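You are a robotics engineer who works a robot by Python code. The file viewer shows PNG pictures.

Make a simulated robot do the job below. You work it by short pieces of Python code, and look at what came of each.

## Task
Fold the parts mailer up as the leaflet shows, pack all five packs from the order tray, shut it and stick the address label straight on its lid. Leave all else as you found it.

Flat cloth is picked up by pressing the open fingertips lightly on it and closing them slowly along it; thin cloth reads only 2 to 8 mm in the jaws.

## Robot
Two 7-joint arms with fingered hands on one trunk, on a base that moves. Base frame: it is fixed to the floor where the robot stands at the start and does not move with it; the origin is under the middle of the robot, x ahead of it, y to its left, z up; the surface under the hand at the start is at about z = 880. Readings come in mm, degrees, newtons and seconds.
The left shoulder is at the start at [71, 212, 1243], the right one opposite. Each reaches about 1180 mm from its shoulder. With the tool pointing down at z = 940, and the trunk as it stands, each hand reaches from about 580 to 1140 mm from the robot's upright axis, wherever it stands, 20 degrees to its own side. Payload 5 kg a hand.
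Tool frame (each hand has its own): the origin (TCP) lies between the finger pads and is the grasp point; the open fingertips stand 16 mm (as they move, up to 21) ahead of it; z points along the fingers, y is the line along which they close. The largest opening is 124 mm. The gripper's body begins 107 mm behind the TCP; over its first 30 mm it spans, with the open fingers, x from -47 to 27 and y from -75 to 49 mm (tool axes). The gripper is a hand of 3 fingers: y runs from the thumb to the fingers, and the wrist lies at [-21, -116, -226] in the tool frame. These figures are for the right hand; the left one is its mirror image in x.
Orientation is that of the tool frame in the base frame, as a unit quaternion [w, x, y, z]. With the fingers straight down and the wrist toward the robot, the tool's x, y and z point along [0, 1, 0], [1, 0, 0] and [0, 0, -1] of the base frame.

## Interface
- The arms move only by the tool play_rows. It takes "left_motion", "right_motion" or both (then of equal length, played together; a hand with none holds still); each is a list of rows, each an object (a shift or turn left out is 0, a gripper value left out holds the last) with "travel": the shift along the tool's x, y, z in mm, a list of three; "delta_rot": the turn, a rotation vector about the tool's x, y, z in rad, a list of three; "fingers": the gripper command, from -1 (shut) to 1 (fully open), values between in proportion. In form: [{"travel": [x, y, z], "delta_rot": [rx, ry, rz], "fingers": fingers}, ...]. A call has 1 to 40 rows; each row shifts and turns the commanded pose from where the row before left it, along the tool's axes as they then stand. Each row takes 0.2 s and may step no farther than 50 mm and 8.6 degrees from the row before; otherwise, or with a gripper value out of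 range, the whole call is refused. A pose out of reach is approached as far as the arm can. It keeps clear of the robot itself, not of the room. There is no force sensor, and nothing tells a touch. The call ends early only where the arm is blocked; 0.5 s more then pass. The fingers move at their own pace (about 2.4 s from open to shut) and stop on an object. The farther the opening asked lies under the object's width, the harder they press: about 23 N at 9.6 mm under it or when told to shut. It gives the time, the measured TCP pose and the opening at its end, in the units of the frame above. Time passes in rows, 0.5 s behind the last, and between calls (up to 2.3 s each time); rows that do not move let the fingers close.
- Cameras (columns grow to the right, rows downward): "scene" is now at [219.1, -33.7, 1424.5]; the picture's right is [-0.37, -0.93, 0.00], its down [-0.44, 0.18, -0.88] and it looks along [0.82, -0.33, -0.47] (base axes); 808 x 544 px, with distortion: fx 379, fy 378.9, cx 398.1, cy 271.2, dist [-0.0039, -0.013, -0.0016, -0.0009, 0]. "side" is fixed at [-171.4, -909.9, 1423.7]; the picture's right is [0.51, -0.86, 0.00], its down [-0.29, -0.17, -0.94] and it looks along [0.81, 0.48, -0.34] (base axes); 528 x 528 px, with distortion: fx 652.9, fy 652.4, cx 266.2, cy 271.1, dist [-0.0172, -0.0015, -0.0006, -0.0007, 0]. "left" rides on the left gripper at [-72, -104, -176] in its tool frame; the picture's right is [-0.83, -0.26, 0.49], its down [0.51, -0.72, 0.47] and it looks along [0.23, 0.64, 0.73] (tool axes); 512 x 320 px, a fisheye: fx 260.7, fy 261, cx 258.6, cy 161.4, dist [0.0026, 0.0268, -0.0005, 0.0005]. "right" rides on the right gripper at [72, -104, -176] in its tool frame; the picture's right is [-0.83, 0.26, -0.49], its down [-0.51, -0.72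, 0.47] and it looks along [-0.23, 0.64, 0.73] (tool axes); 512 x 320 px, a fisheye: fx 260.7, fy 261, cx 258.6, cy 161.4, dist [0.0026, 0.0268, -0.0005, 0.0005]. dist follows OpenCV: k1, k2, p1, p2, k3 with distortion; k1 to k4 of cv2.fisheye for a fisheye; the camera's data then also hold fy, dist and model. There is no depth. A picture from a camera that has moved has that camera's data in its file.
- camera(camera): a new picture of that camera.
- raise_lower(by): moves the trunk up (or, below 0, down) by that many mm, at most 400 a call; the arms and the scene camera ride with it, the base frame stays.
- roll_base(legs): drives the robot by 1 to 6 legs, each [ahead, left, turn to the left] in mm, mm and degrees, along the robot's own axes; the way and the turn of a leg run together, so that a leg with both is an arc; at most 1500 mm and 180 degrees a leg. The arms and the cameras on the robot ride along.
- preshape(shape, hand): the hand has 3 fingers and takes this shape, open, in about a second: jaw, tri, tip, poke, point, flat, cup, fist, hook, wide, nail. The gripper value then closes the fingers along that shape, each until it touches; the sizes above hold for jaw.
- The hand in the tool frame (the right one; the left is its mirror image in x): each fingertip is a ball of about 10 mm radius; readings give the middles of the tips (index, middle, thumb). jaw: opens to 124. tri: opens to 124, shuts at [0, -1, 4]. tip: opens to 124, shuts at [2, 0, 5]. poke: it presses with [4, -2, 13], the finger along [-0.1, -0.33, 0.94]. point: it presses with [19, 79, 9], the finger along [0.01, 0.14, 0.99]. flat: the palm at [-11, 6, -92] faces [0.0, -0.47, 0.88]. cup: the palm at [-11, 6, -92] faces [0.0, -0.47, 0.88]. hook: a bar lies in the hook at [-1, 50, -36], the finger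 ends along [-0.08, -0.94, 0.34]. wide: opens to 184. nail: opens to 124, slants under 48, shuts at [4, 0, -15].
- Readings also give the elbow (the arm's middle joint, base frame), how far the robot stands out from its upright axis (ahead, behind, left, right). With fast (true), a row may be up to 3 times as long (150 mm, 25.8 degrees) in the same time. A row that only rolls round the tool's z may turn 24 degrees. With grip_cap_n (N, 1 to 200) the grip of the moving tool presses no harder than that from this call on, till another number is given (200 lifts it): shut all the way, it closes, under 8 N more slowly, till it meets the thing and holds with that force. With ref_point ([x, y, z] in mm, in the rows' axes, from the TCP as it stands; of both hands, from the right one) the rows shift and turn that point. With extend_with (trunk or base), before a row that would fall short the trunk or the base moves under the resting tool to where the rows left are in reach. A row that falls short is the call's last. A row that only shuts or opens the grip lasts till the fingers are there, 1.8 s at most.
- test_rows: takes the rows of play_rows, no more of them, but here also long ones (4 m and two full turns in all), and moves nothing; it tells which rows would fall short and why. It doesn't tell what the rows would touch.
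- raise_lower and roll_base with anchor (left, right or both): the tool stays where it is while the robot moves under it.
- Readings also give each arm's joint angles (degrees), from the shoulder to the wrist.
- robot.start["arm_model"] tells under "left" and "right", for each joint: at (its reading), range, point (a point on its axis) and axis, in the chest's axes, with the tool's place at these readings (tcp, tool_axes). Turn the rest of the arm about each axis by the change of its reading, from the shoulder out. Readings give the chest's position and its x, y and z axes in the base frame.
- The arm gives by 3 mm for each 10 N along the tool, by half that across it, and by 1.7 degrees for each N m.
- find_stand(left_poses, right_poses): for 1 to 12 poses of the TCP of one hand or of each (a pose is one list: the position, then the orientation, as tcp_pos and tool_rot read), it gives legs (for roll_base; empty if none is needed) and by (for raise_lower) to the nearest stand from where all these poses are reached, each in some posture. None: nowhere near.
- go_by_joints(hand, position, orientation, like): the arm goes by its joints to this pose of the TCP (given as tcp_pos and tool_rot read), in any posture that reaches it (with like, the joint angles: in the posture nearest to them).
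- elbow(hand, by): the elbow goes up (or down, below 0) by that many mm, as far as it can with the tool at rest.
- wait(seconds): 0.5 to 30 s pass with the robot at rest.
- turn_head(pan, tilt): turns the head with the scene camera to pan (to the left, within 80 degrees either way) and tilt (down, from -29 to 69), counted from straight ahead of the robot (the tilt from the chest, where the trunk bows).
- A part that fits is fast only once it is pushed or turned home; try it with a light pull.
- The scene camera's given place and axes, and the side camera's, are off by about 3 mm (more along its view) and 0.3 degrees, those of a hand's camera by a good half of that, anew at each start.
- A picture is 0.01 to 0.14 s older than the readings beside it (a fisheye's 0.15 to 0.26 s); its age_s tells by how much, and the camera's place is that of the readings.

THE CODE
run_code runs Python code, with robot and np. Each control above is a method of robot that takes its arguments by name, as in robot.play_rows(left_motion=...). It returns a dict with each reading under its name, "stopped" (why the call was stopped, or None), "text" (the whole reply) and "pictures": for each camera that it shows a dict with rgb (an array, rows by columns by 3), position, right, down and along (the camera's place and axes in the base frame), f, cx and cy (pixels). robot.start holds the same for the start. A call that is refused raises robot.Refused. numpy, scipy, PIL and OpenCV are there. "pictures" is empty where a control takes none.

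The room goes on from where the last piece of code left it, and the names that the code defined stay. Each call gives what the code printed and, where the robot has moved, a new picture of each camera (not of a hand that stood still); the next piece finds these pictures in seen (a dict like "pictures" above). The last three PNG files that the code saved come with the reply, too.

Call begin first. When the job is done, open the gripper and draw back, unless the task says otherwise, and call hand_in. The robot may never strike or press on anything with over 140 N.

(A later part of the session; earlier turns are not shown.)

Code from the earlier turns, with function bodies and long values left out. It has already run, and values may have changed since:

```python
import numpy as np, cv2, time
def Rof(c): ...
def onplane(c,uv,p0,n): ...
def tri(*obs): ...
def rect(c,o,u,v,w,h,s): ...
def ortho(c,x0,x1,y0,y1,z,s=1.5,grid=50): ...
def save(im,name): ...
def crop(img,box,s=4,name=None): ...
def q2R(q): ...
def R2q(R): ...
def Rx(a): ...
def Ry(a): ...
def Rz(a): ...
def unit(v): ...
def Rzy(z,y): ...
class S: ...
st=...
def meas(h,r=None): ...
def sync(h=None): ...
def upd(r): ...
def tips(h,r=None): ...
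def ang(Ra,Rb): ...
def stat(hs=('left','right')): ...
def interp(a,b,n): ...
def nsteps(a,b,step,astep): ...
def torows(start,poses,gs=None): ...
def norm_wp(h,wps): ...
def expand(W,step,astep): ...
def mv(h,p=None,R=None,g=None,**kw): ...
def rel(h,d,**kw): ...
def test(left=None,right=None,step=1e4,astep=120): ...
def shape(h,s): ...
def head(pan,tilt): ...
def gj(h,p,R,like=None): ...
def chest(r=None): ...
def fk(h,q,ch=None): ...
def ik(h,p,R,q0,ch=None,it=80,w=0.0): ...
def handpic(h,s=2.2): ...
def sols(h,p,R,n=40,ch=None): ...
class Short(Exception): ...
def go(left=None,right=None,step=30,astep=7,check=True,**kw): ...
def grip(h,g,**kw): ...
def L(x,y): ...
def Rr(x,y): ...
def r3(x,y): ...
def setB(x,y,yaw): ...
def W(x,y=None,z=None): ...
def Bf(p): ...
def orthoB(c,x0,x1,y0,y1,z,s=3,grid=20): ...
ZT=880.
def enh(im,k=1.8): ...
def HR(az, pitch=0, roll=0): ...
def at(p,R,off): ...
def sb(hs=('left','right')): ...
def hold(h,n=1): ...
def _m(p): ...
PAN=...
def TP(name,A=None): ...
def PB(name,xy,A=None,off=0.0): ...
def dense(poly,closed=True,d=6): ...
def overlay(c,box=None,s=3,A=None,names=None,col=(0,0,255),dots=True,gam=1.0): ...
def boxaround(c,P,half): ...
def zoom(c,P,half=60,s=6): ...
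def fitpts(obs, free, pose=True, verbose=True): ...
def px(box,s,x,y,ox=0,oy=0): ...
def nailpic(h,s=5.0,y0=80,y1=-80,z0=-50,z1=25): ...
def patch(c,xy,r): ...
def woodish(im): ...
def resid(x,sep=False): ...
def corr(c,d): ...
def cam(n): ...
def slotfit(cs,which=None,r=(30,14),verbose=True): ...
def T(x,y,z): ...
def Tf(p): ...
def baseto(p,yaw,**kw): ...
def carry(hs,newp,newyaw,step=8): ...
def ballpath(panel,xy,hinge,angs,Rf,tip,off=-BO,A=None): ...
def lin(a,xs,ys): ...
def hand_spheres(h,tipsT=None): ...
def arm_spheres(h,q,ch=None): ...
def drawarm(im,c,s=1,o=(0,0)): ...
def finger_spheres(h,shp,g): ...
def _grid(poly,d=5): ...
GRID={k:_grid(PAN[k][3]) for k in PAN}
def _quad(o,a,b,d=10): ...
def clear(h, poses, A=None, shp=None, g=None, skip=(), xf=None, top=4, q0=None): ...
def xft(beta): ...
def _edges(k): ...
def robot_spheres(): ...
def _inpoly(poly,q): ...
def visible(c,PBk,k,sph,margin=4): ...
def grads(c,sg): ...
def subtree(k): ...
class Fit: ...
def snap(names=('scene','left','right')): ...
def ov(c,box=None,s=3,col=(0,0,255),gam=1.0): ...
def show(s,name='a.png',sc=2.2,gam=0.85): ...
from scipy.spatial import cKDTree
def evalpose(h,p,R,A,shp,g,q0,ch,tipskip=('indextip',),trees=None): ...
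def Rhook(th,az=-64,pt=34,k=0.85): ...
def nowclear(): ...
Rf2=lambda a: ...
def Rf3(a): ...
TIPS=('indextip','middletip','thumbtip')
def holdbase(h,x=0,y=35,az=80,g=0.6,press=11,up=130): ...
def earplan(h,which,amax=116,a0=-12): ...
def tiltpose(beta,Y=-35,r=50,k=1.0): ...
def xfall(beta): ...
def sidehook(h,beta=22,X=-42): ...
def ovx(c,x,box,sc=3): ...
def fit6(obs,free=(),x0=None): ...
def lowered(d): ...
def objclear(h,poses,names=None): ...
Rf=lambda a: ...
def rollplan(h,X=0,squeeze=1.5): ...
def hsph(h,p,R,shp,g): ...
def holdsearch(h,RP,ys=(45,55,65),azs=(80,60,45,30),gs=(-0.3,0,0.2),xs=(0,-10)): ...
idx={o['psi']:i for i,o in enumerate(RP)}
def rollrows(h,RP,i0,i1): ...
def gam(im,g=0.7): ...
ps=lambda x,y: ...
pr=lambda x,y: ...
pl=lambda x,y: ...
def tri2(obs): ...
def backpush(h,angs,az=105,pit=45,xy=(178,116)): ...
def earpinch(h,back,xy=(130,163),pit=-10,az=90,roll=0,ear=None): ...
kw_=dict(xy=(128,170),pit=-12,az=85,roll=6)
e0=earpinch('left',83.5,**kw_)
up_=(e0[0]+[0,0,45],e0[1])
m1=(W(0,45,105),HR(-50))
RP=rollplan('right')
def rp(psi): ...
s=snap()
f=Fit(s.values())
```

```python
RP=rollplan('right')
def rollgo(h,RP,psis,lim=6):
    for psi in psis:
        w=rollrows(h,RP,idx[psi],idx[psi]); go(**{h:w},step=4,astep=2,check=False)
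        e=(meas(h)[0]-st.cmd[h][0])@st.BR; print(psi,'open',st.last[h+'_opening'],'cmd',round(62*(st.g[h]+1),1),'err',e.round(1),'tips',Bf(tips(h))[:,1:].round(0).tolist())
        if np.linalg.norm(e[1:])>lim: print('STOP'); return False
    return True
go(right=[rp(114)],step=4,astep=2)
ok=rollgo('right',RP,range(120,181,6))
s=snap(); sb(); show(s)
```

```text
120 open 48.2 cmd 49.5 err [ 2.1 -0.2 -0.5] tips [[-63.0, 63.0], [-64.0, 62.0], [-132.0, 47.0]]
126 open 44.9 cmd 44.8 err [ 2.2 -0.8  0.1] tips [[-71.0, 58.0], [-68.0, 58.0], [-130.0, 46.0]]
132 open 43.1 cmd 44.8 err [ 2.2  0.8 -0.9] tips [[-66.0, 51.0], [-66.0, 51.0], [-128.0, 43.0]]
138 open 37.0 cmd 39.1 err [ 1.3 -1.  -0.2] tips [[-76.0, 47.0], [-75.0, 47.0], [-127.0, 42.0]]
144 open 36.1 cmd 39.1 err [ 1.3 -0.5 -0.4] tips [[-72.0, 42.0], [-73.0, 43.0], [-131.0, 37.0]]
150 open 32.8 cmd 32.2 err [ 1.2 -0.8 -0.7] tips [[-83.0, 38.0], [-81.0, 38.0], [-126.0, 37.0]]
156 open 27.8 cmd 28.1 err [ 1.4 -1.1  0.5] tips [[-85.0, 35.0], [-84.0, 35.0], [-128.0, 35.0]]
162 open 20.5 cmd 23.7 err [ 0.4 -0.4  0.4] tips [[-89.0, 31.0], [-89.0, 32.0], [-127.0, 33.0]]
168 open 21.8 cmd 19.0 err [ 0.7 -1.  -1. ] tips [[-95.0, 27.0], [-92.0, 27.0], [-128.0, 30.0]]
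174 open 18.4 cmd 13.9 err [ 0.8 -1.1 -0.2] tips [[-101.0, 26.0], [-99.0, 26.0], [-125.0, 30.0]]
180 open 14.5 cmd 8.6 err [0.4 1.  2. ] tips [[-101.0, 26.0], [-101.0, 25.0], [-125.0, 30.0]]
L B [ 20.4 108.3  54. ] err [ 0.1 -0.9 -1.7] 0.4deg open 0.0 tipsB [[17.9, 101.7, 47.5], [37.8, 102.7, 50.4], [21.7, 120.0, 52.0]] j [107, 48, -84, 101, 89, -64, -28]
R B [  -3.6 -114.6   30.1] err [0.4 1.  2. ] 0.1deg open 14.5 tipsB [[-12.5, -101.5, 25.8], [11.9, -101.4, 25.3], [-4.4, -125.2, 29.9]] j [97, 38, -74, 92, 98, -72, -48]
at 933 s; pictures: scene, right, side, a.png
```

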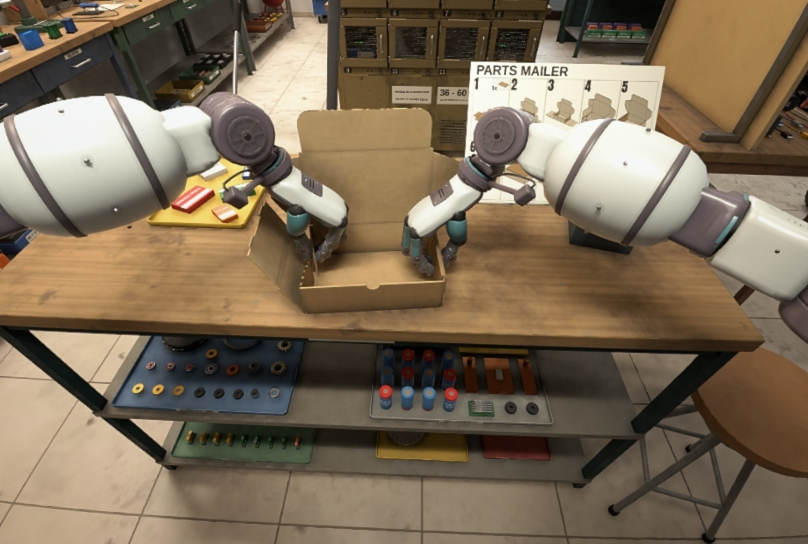

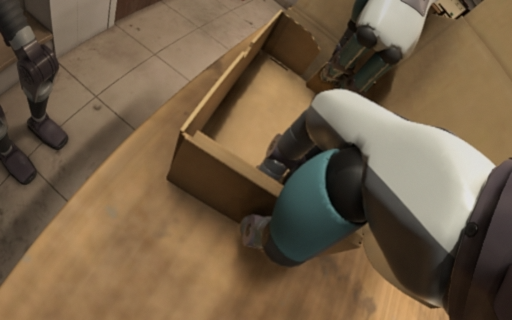

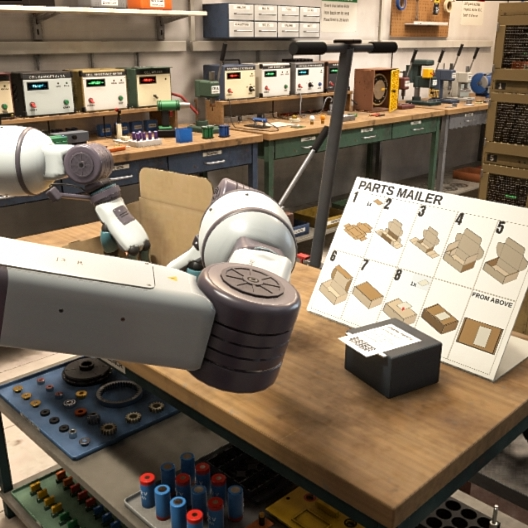

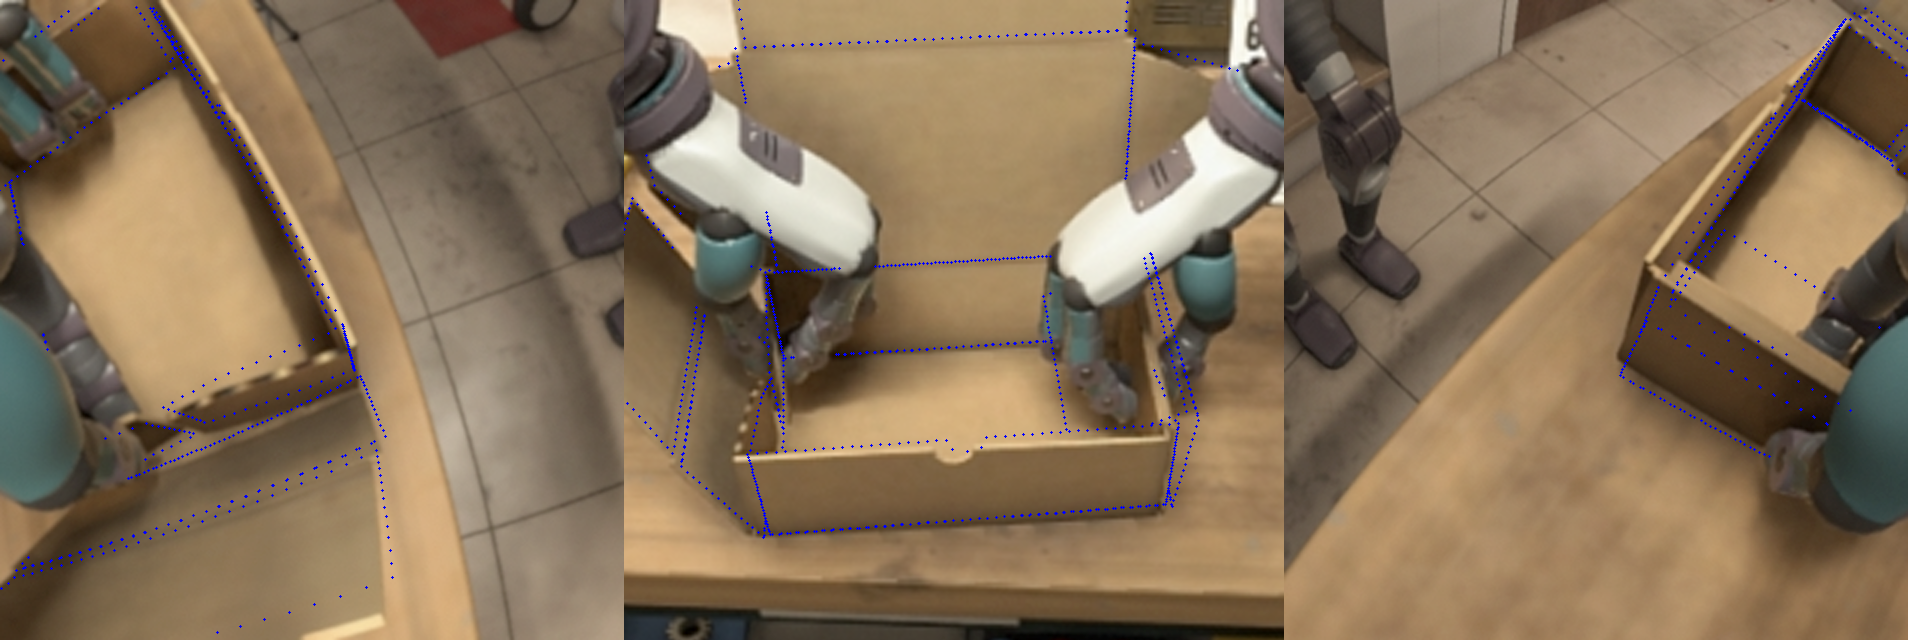

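```python
grip('right',-1); upd(robot.wait(seconds=6)); sb()
c1=cam('left')
grip('right',-0.45); hold('right',2)
s=snap(); sb(); st.A.update(sR=90,tR=90,iR=90); f=Fit(s.values()); f.pose(['base','front','back','sL','tL','iL','sR']); f.refine(['front','back','lid','iR','tR','sR'],pose=True); show(s)
save(np.hstack([gam(crop(c1['rgb'],(160,0,320,120),6)),gam(crop(s['left']['rgb'],(160,0,320,120),6))]),'b.png')
```

```text
L B [ 20.3 108.1  54. ] err [-0.  -1.1 -1.7] 0.4deg open 0.0 tipsB [[17.9, 101.5, 47.5], [37.8, 102.5, 50.4], [20.3, 119.4, 52.5]] j [107, 48, -84, 101, 89, -64, -28]
R B [  -4.2 -114.7   30.8] err [-0.2  0.9  2.7] 0.2deg open 11.5 tipsB [[-12.0, -101.7, 25.2], [10.3, -102.2, 26.7], [-4.3, -126.1, 29.7]] j [97, 38, -74, 91, 98, -72, -48]
L B [ 20.5 107.6  54.1] err [ 0.2 -1.6 -1.6] 0.4deg open 0.0 tipsB [[18.1, 101.0, 47.6], [38.0, 101.9, 50.5], [21.1, 117.9, 53.5]] j [107, 48, -84, 101, 89, -64, -29]
R B [  -3.3 -116.5   28.5] err [ 0.7 -0.9  0.4] 0.2deg open 33.7 tipsB [[-11.8, -90.4, 20.6], [12.4, -91.1, 19.8], [-3.0, -144.6, 27.7]] j [97, 38, -74, 91, 98, -72, -48]
B [751.4 -94.5] -8.71 T [114.8  30.2] {'front': (88.0, np.float64(0.91)), 'back': (91.0, np.float64(0.57)), 'lid': (-2.0, 0.0), 'iR': (84.5, np.float64(0.72)), 'tR': (83.5, np.float64(0.69)), 'sR': (89.5, np.float64(0.87))} score 0.75
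at 943 s; pictures: scene, right, side, a.png, b.png
```

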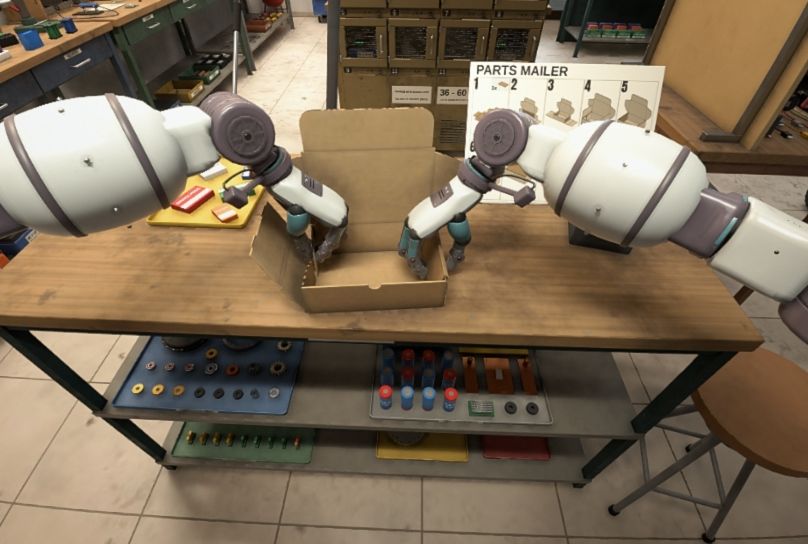

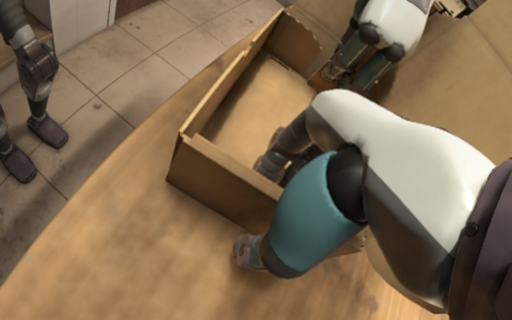

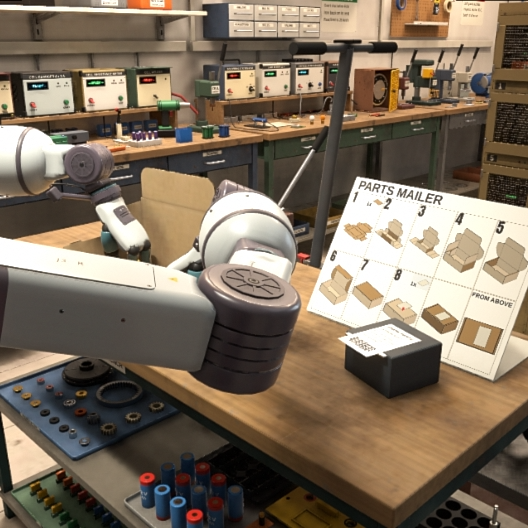

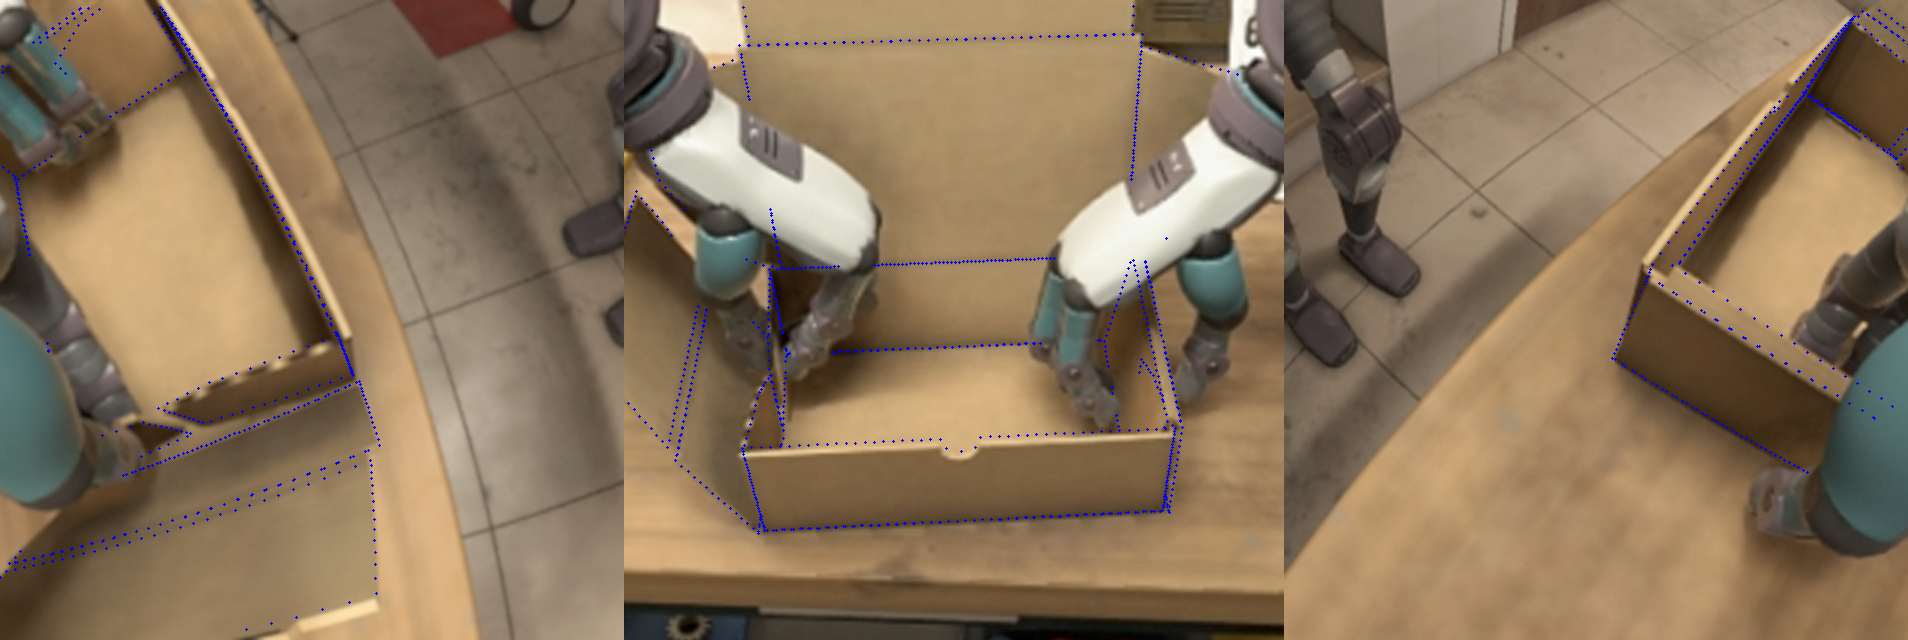

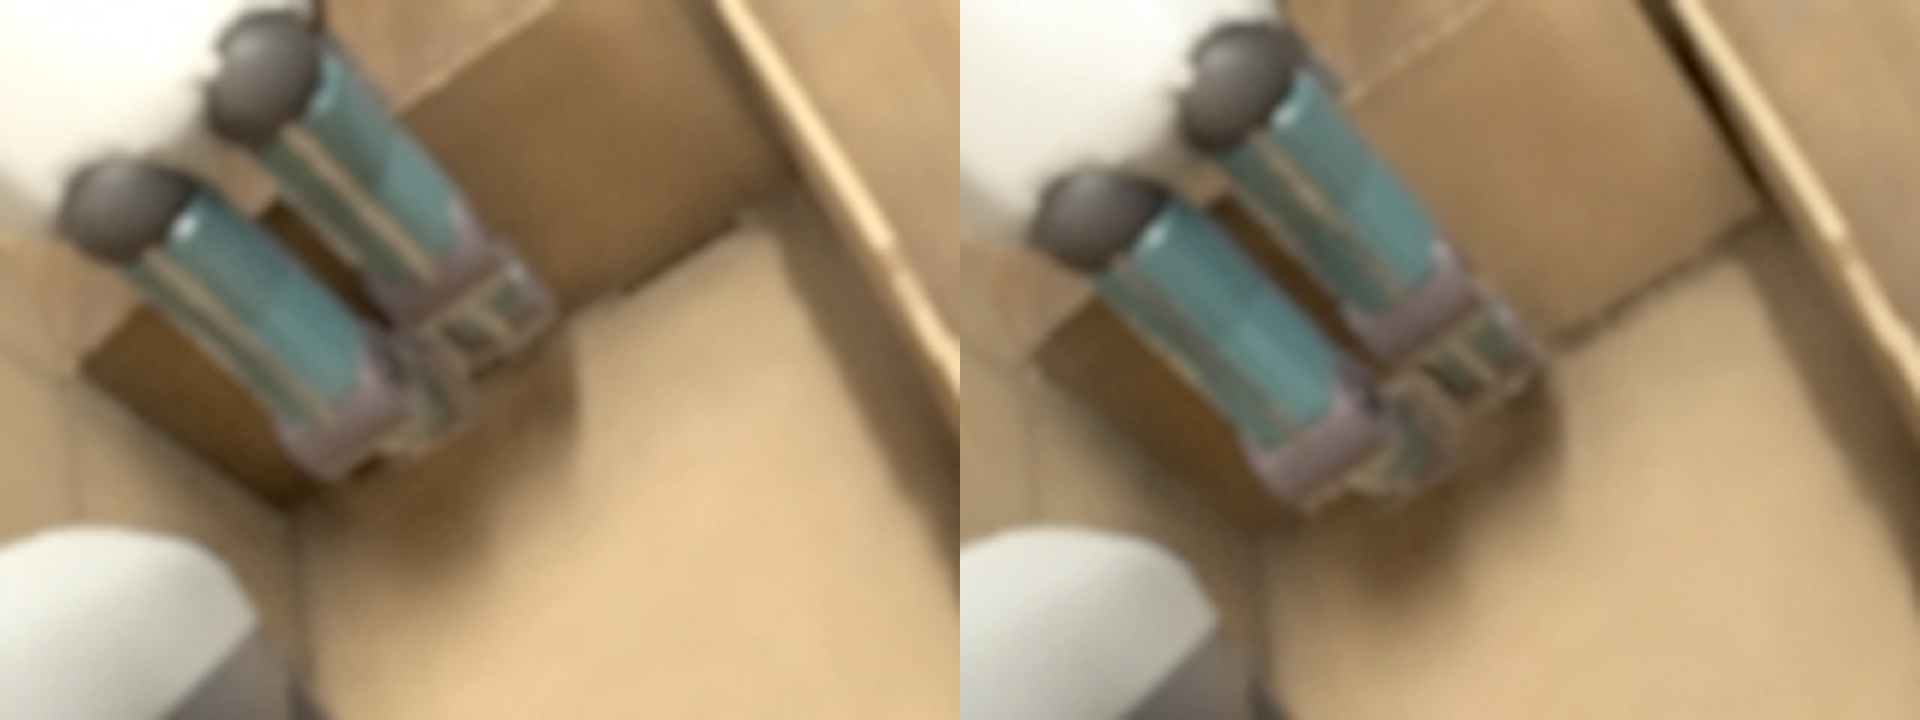

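```python
R_=HR(90,-3); pc=W(-4,-117,30)
go(right=[(pc,R_)],step=3,astep=2); grip('right',-1); hold('right',3); sb('right'); c1=cam('left'); r1=cam('right')
for z in (27,24,21):
    mv('right',W(-4,-117,z),step=2); hold('right',2); sb('right')
c2=cam('left'); r2=cam('right')
save(np.vstack([np.hstack([gam(crop(c['rgb'],(200,0,320,80),8)) for c in (c1,c2)]),np.hstack([gam(crop(c['rgb'],(160,110,280,190),8)) for c in (r1,r2)])]),'b.png')
```

```text
R B [  -2.7 -117.2   28. ] err [ 1.3 -0.2 -2. ] 0.2deg open 18.7 tipsB [[-10.6, -98.4, 24.8], [12.6, -97.4, 24.8], [-3.8, -122.0, 27.3]] j [96, 40, -73, 93, 99, -70, -47]
R B [  -2.2 -116.1   25.4] err [ 1.8  0.9 -1.6] 0.2deg open 16.6 tipsB [[-10.8, -98.0, 21.3], [13.1, -97.6, 21.1], [-3.0, -122.5, 25.3]] j [96, 40, -74, 93, 99, -69, -47]
R B [  -1.9 -116.    25.1] err [2.1 1.  1.1] 0.3deg open 16.4 tipsB [[-10.5, -97.9, 21.0], [14.1, -97.0, 21.3], [-2.7, -122.5, 25.0]] j [96, 40, -73, 93, 99, -69, -47]
R B [  -2.1 -115.9   24.9] err [1.9 1.1 3.9] 0.4deg open 15.9 tipsB [[-10.7, -97.7, 20.8], [13.9, -96.8, 21.2], [-2.9, -122.3, 24.8]] j [96, 40, -73, 93, 99, -69, -47]
at 950 s; pictures: scene, right, side, b.png
```

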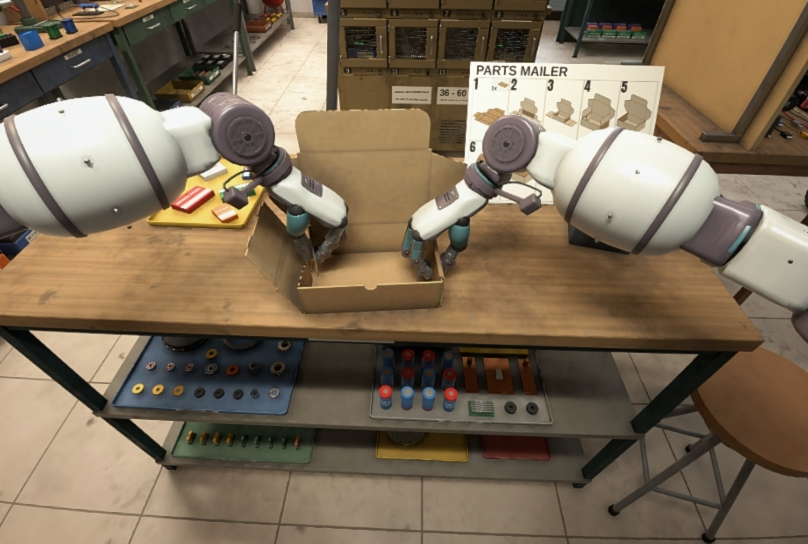

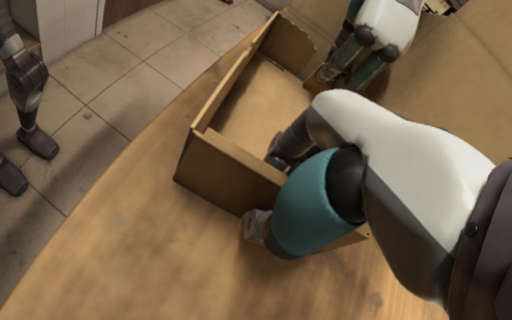

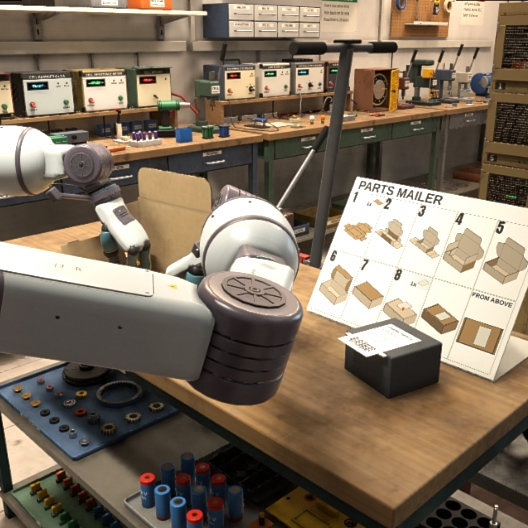

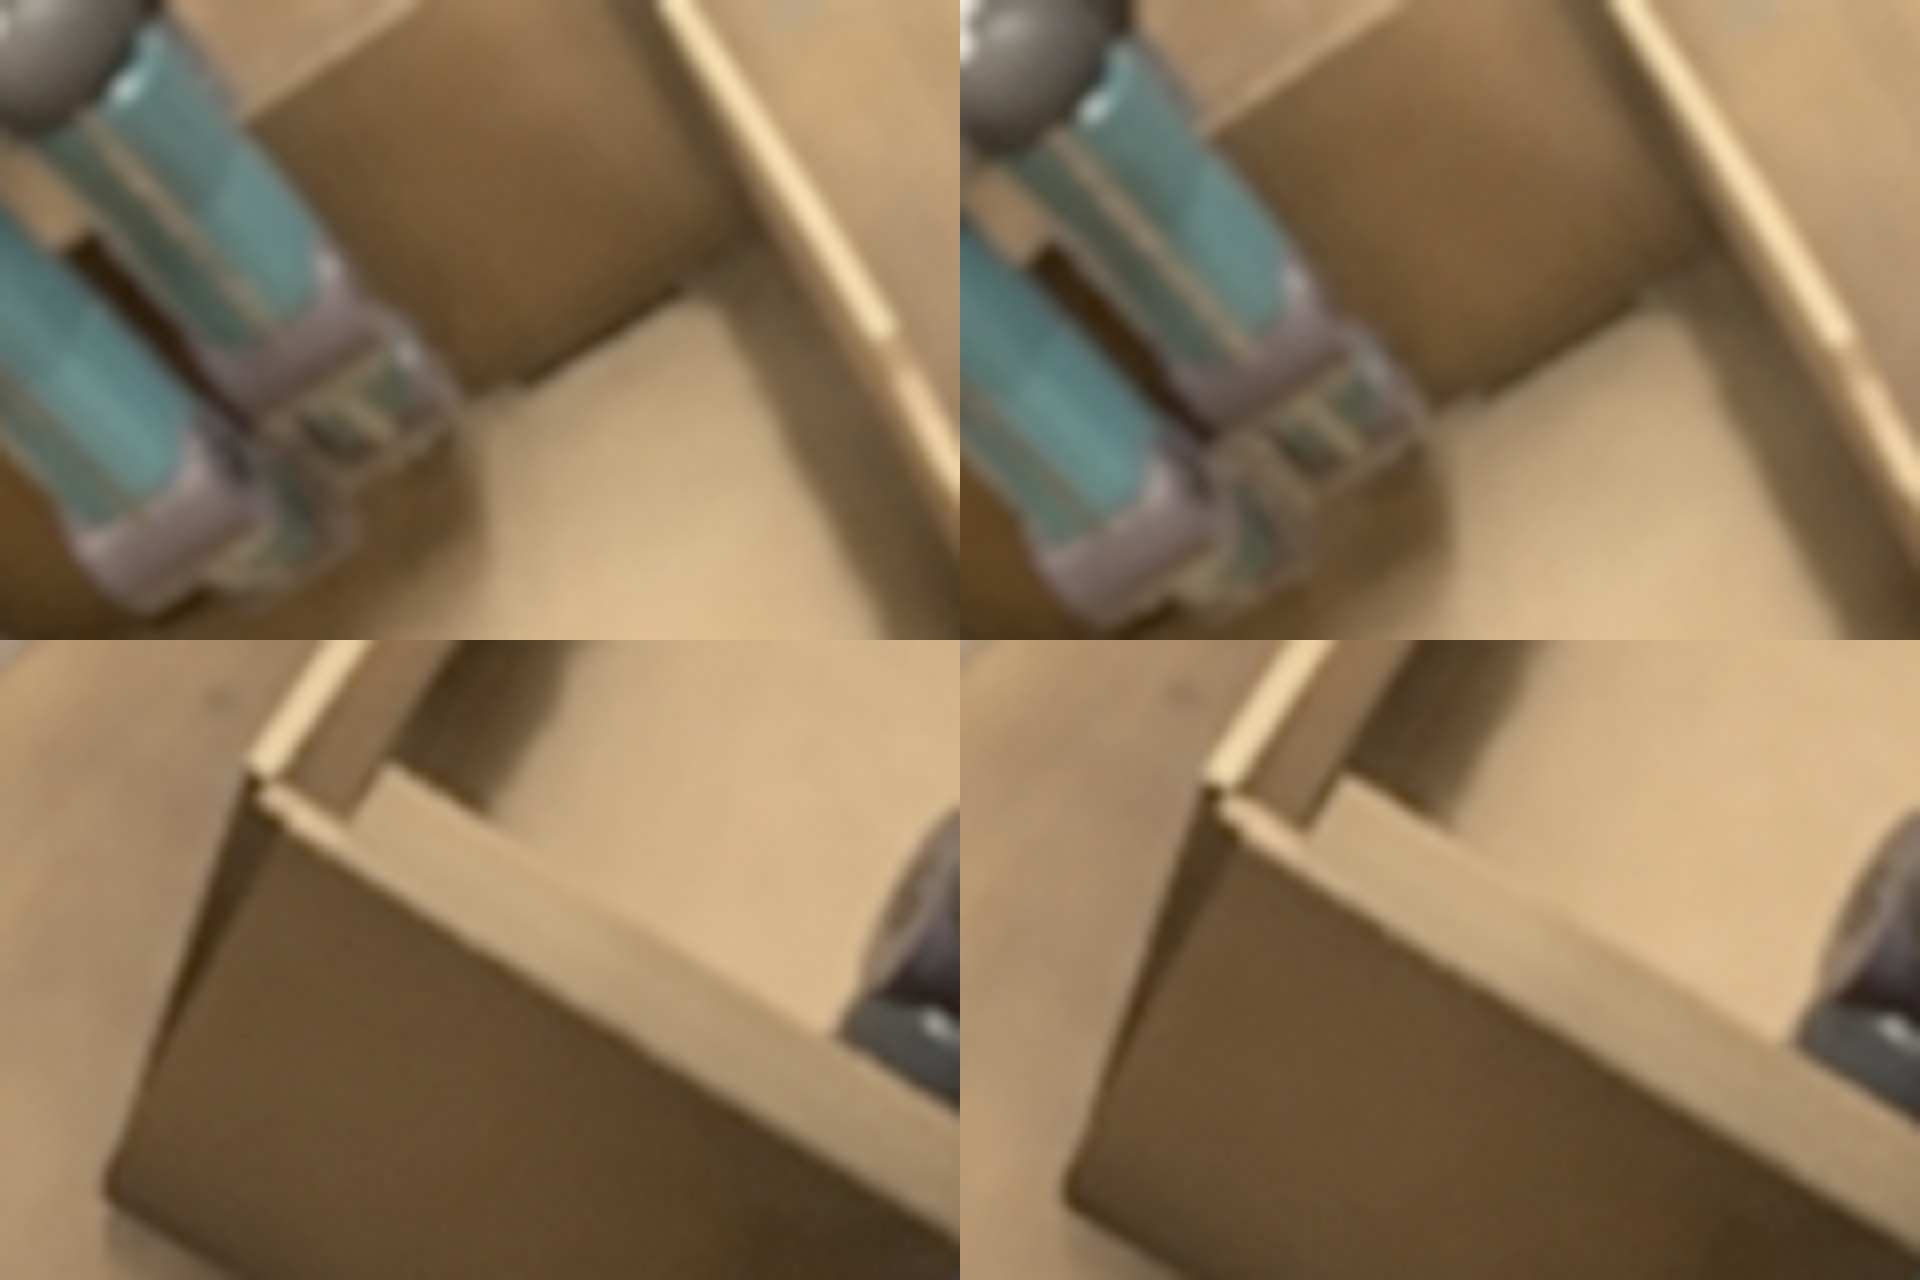

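```python
upd(robot.wait(seconds=25)); sb('right')
grip('right',-0.72); hold('right',1); sb('right'); c1=cam('left')
grip('right',-0.3); hold('right',2); sb('right'); s=snap()
save(np.hstack([gam(crop(c['rgb'],(180,0,320,110),6.5)) for c in (c1,s['left'])]),'b.png')
st.A.update(sR=90,tR=88,iR=88); f=Fit(s.values()); f.pose(['base','front','back','sL','tL','iL','sR']); f.refine(['front','back','lid','iR','tR','sR'],pose=True); show(s)
```

```text
R B [  -2.4 -116.    25.6] err [1.6 1.  4.6] 0.3deg open 16.0 tipsB [[-11.4, -99.3, 22.1], [13.6, -98.1, 23.8], [-3.8, -123.2, 23.7]] j [96, 40, -73, 93, 99, -69, -47]
R B [  -3.3 -116.3   21.5] err [0.7 0.7 0.5] 0.4deg open 16.0 tipsB [[-12.6, -98.5, 16.2], [12.3, -99.3, 19.9], [-3.4, -125.4, 19.5]] j [96, 40, -74, 93, 99, -69, -47]
R B [  -3.3 -115.6   21.6] err [0.7 1.4 0.6] 0.3deg open 46.7 tipsB [[-11.4, -81.6, 14.7], [12.0, -81.2, 14.6], [-3.0, -147.9, 18.9]] j [96, 40, -74, 93, 99, -69, -47]
B [750.8 -93.6] -9.06 T [114.   30.9] {'front': (87.5, np.float64(0.91)), 'back': (91.0, np.float64(0.56)), 'lid': (-1.5, 0.0), 'iR': (83.5, np.float64(0.71)), 'tR': (78.5, np.float64(0.73)), 'sR': (88.5, np.float64(0.86))} score 0.76
at 978 s; pictures: scene, right, side, b.png, a.png
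```

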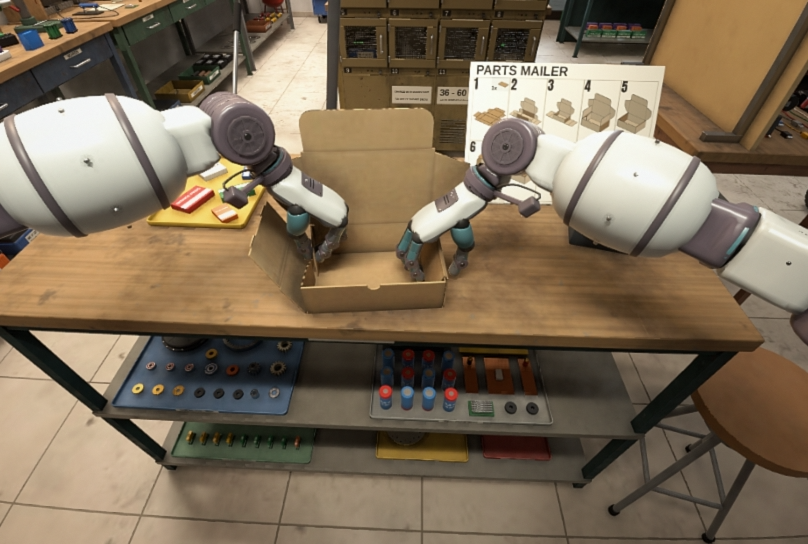

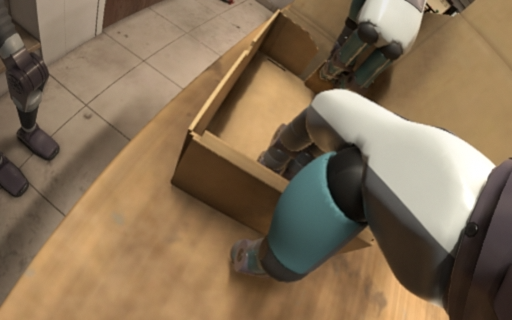

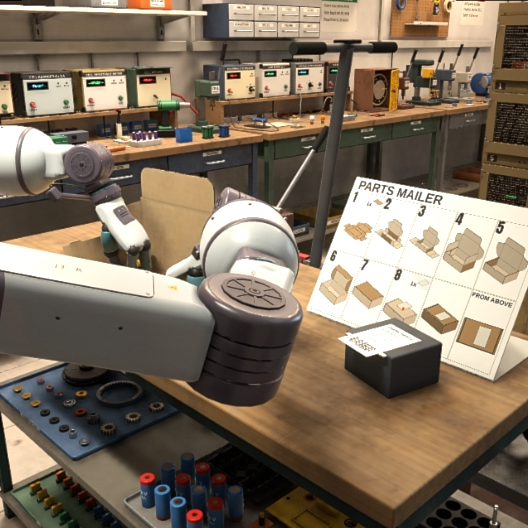

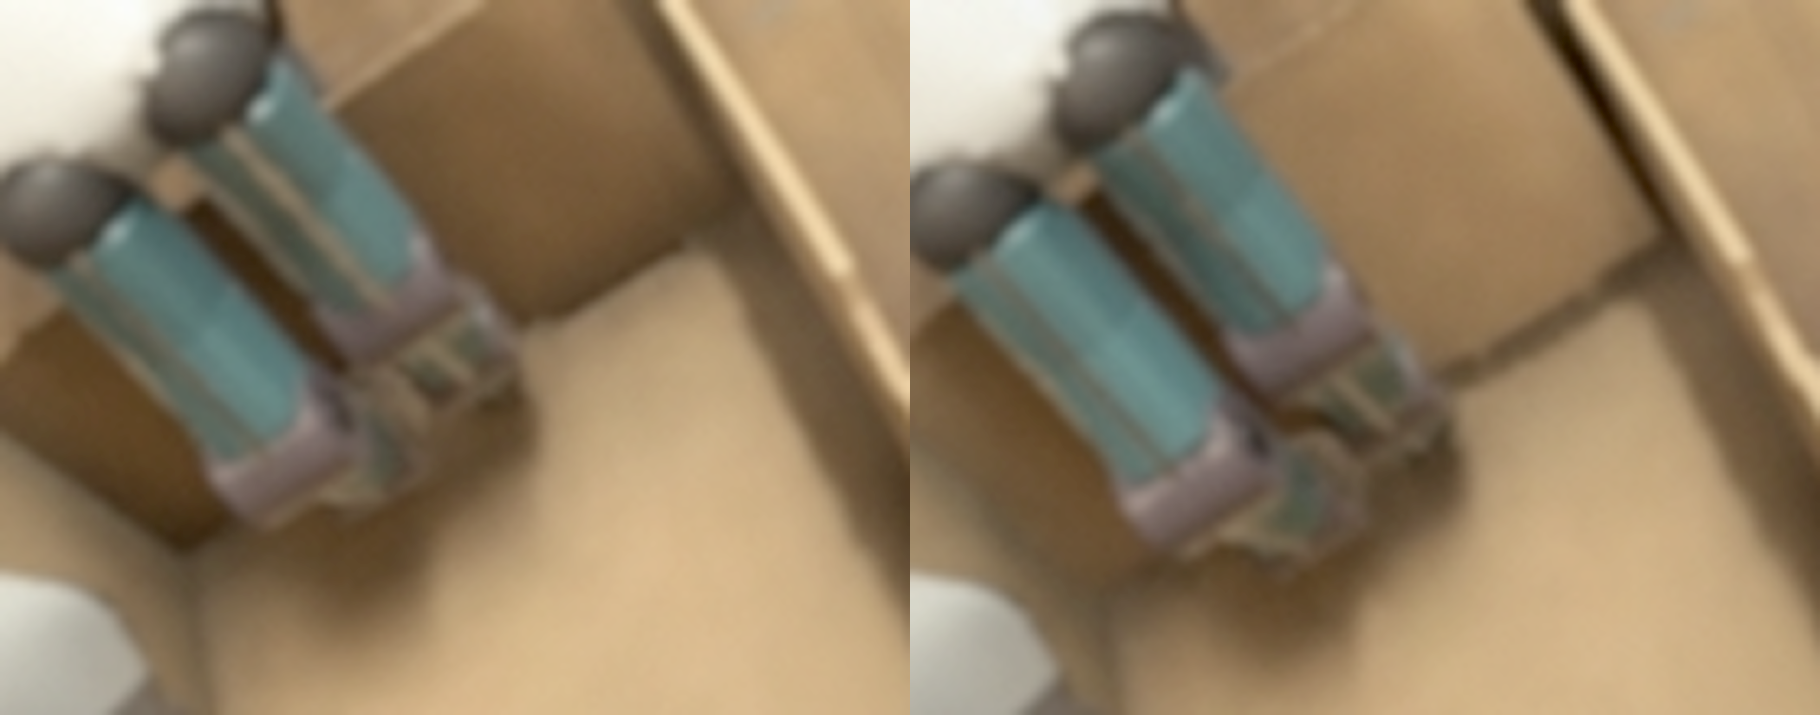

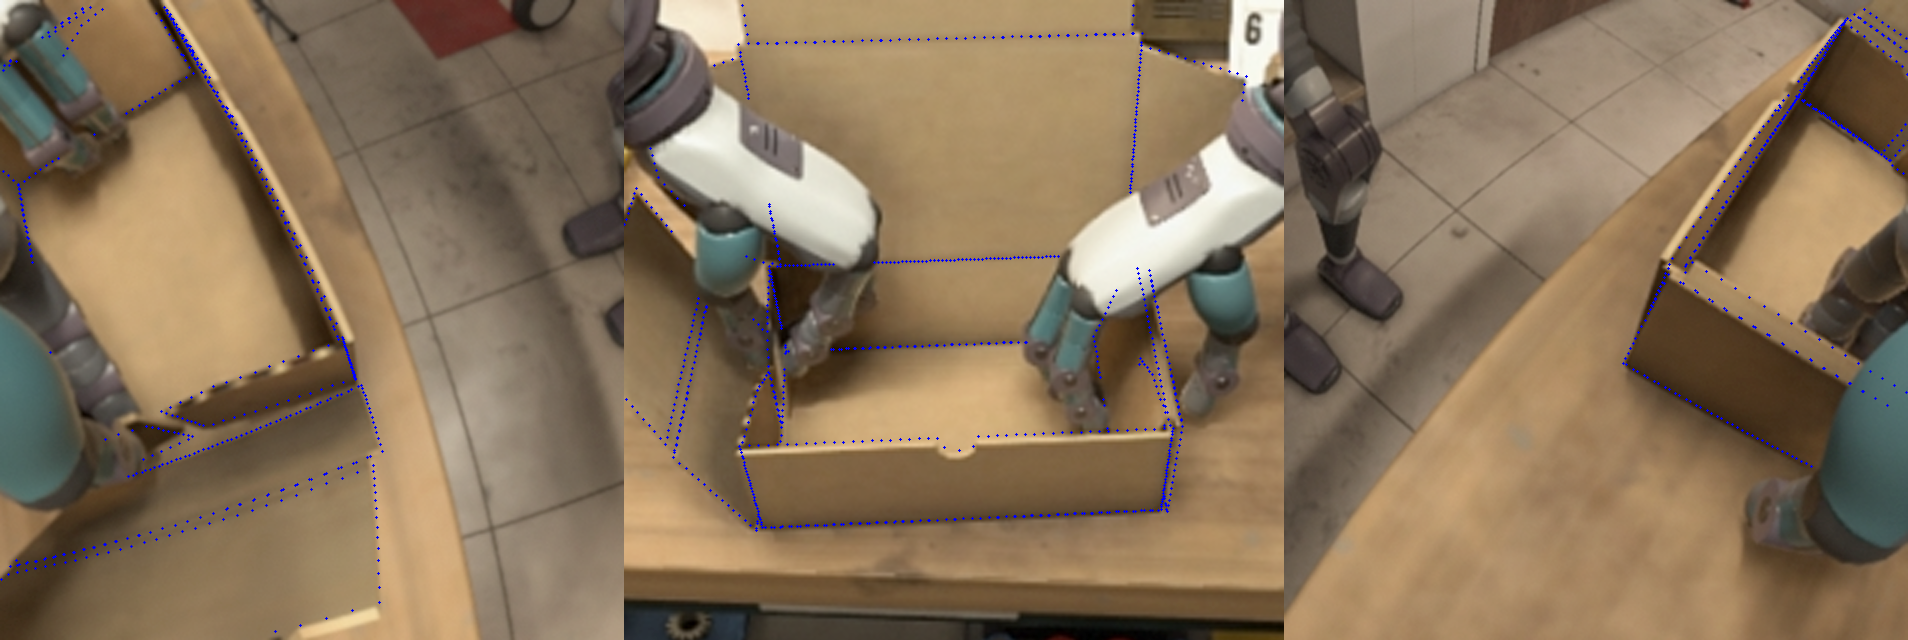

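```python
go(right=[(W(8,-116,26),HR(90,-3))],step=3,astep=2); grip('right',-1); hold('right',2); sb('right')
grip('left',-0.65); p_,R_=st.cmd['left']; mv('left',p_+[0,0,50],step=10)
s=snap(); st.A.update(sR=90,tR=90,iR=90); f=Fit(s.values()); f.pose(['base','front','back','sL','tL','iL','sR']);f.scan('back',8,names=['back','lid','tuck','wL','wR']); f.refine(['front','back','lid','sR'],pose=True); show(s); sb()
```

```text
R B [   9.3 -116.7   24.9] err [ 1.3 -0.7 -1.1] 0.3deg open 16.3 tipsB [[1.4, -100.3, 20.7], [23.8, -97.9, 20.8], [9.0, -123.6, 24.6]] j [96, 39, -73, 91, 99, -70, -48]
B [752.7 -87.6] -7.54 T [114.3  37.2] {'front': (86.0, np.float64(0.92)), 'back': (92.0, np.float64(0.69)), 'lid': (-0.5, 0.0), 'sR': (91.0, np.float64(0.82))} score 0.77
L B [ 21.2 101.7 104.6] err [-0.  -0.7 -1.1] 0.3deg open 23.3 tipsB [[15.1, 81.5, 94.4], [39.1, 85.6, 97.7], [18.8, 122.7, 105.8]] j [109, 48, -82, 102, 92, -68, -28]
R B [   4.1 -122.7   24.7] err [ 0.3 -0.4 -1.3] 0.3deg open 14.9 tipsB [[-4.3, -105.0, 19.2], [20.1, -104.4, 21.1], [3.9, -128.5, 22.6]] j [96, 39, -73, 91, 99, -70, -48]
at 986 s; pictures: scene, right, left, side, a.png
```

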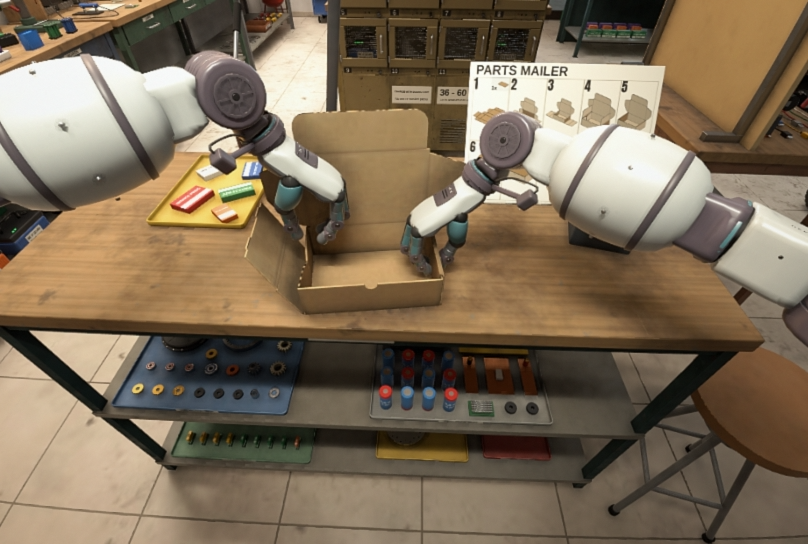

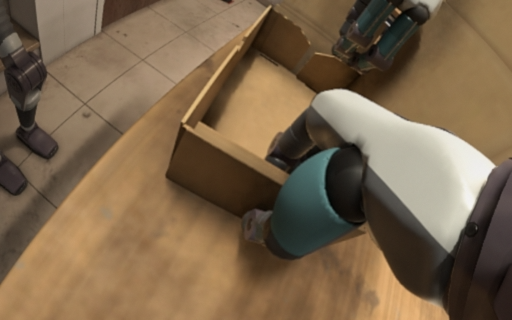

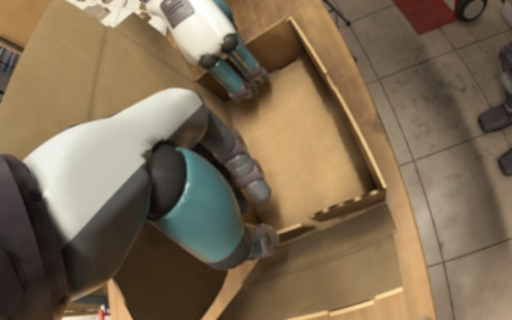

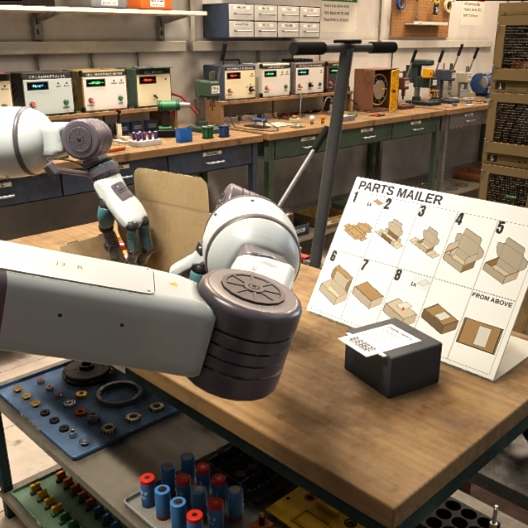

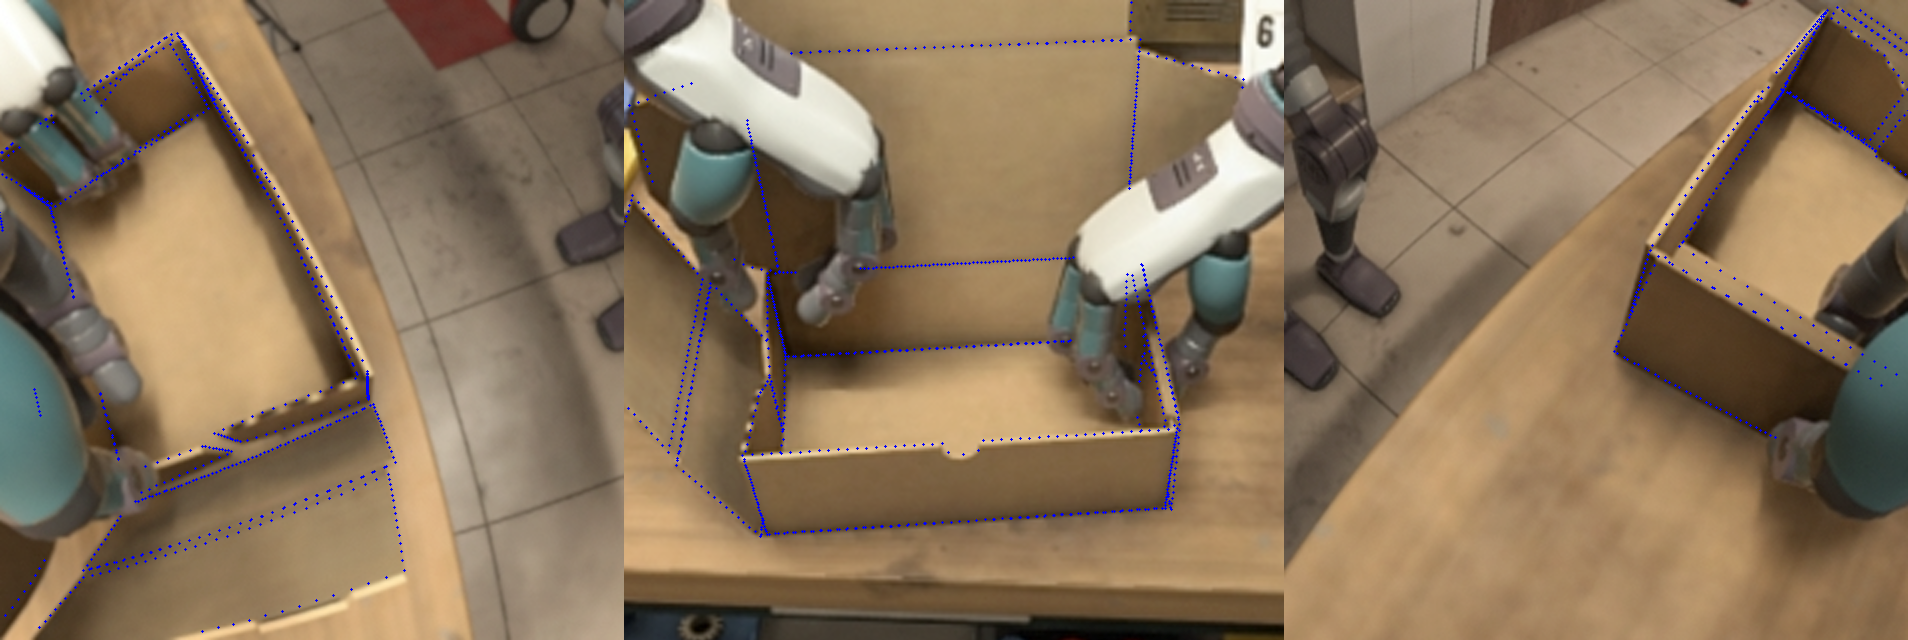

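```python
CAML=np.array([-72,-104,-176.]); AXL=np.array([[-0.83,-0.26,0.49],[0.51,-0.72,0.47],[0.23,0.64,0.73]])
def viewsearch(h,target,N=6000,minclear=14,g=-1,seed=0,elev=(15,60),top=8):
    rng=np.random.default_rng(seed); m=np.array([1,1,1.]) if h=='left' else np.array([-1,1,1.]); o='right' if h=='left' else 'left'
    cp=CAML*m; AX=AXL*m if h=='left' else (AXL*m)*np.array([[-1],[1],[1]])
    S_=hand_spheres(h)+finger_spheres(h,'jaw',g); C0=np.array([c for c,r,t in S_]); r0=np.array([r for c,r,t in S_])
    tree=cKDTree(W(np.concatenate([PB(k,GRID[k]) for k in PAN])))
    po,Ro=st.cmd[o]; oth=[(p,r) for p,r,t in arm_spheres(o,st.last[o+'_joint angles'])[len(hand_spheres(o)):]]+[(po+Ro@c,r) for c,r,t in hand_spheres(o)+finger_spheres(o,st.shape[o],st.g[o])]
    oc=np.array([a for a,b in oth]); orr=np.array([b for a,b in oth]); sg=1 if h=='left' else -1; res=[]
    for i in range(N):
        az,pit,rol=rng.uniform(-20,110),rng.uniform(-15,60),rng.uniform(-50,50); R=HR(-sg*az,pit,rol)
        d=rng.uniform(90,230); e=np.radians(rng.uniform(*elev)); a=np.radians(rng.uniform(-40,25)); cB=np.array(target)+d*np.array([np.cos(e)*np.sin(a),-np.sign(target[1])*np.cos(e)*np.cos(a),np.sin(e)])
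        v=AX@(R.T@(W(target)-W(cB))); th=np.arctan2(np.hypot(v[0],v[1]),v[2]); uv=260*th*v[:2]/np.hypot(v[0],v[1])
        if abs(uv[0])>225 or abs(uv[1])>135: continue
        p=W(cB)-R@cp; C=p+C0@R.T
        cl=min((tree.query(C)[0]-r0).min(),(C[:,2]-ZT-r0).min(),(np.linalg.norm(C[:,None]-oc[None],axis=2)-orr[None]-r0[:,None]).min())
        if cl<minclear: continue
        o_=W(cB); dd=(W(target)-o_)/d; Cc=C-o_; k_=np.linalg.norm(Cc,axis=1)>r0+25; tt=np.clip(Cc[k_]@dd,0,d)
        if (np.linalg.norm(Cc[k_]-tt[:,None]*dd,axis=1)-r0[k_]).min()<8: continue
        if not visible(dict(position=o_,right=R@AX[0],down=R@AX[1],along=R@AX[2],**{k:s[h][k] for k in s[h] if k not in('position','right','down','along')}),np.array([target],float)+[0,-np.sign(target[1])*4,2],'base',(np.array([[0,0,0.]]),np.array([1.])))[0]: continue
        res.append((d,az,pit,rol,cl,np.degrees(e),np.degrees(a),p,R))
    res.sort(key=lambda r:r[0]); out=[]
    for r in res[:40]:
        q,e,_=ik(h,r[7],r[8],st.last[h+'_joint angles'])
        if e<3: out.append(r); print(np.round(r[:7]),Bf(r[7]).round(0),np.round(q))
        if len(out)>=top: break
    return out
V=viewsearch('left',(-41,-112,3),N=40000)
```

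```text
[216. 100.  58.  47.  18.  29. -12.] [ -62. -138.  157.] [  71.   35.  -49.  101.  137.  -50. -120.]
[221. 106.  45.  49.  26.  29. -18.] [ -72. -142.  129.] [  75.   38.  -56.  106.  128.  -43. -114.]
at 986 s; pictures: none, as the robot has not moved
```

```python
PK=np.array([4,-3,2.]); PKL=PK*[-1,1,1]
for az,pit,rol,X_ in ((30,10,0,-48),(45,15,10,-48),(60,15,15,-45),(20,20,0,-45),(45,25,15,-42)):
    R_=HR(-az,pit,rol); w=(at(W(X_,-114.5,86),R_,PKL),R_); print(az,pit,rol,test(left=[w]).split('\n')[0][:80]); clear('left',[w],shp='poke',top=5)
```

```text
30 10 0 every row is in reach
left clear: [('middle0/other', -17, 0), ('middle1/other', -4, 0), ('indextip/tR', 0, 0), ('indextip/iR', 1, 0), ('indextip/sR', 1, 0)]
45 15 10 every row is in reach
left clear: [('middle0/other', -2, 0), ('indextip/tR', 0, 0), ('indextip/iR', 1, 0), ('indextip/sR', 1, 0), ('indextip/eFR', 3, 0)]
60 15 15 every row is in reach
left clear: [('middle0/other', -4, 0), ('indextip/tR', 0, 0), ('indextip/iR', 1, 0), ('indextip/sR', 1, 0), ('indextip/eFR', 3, 0)]
20 20 0 every row is in reach
left clear: [('middle0/other', -12, 0), ('middle1/other', -5, 0), ('indextip/tR', 0, 0), ('indextip/iR', 1, 0), ('indextip/sR', 1, 0)]
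45 25 15 every row is in reach
left clear: [('indextip/tR', 0, 0), ('indextip/iR', 1, 0), ('middle0/other', 1, 0), ('indextip/sR', 1, 0), ('indextip/eFR', 3, 0)]
at 986 s; pictures: scene, side
```

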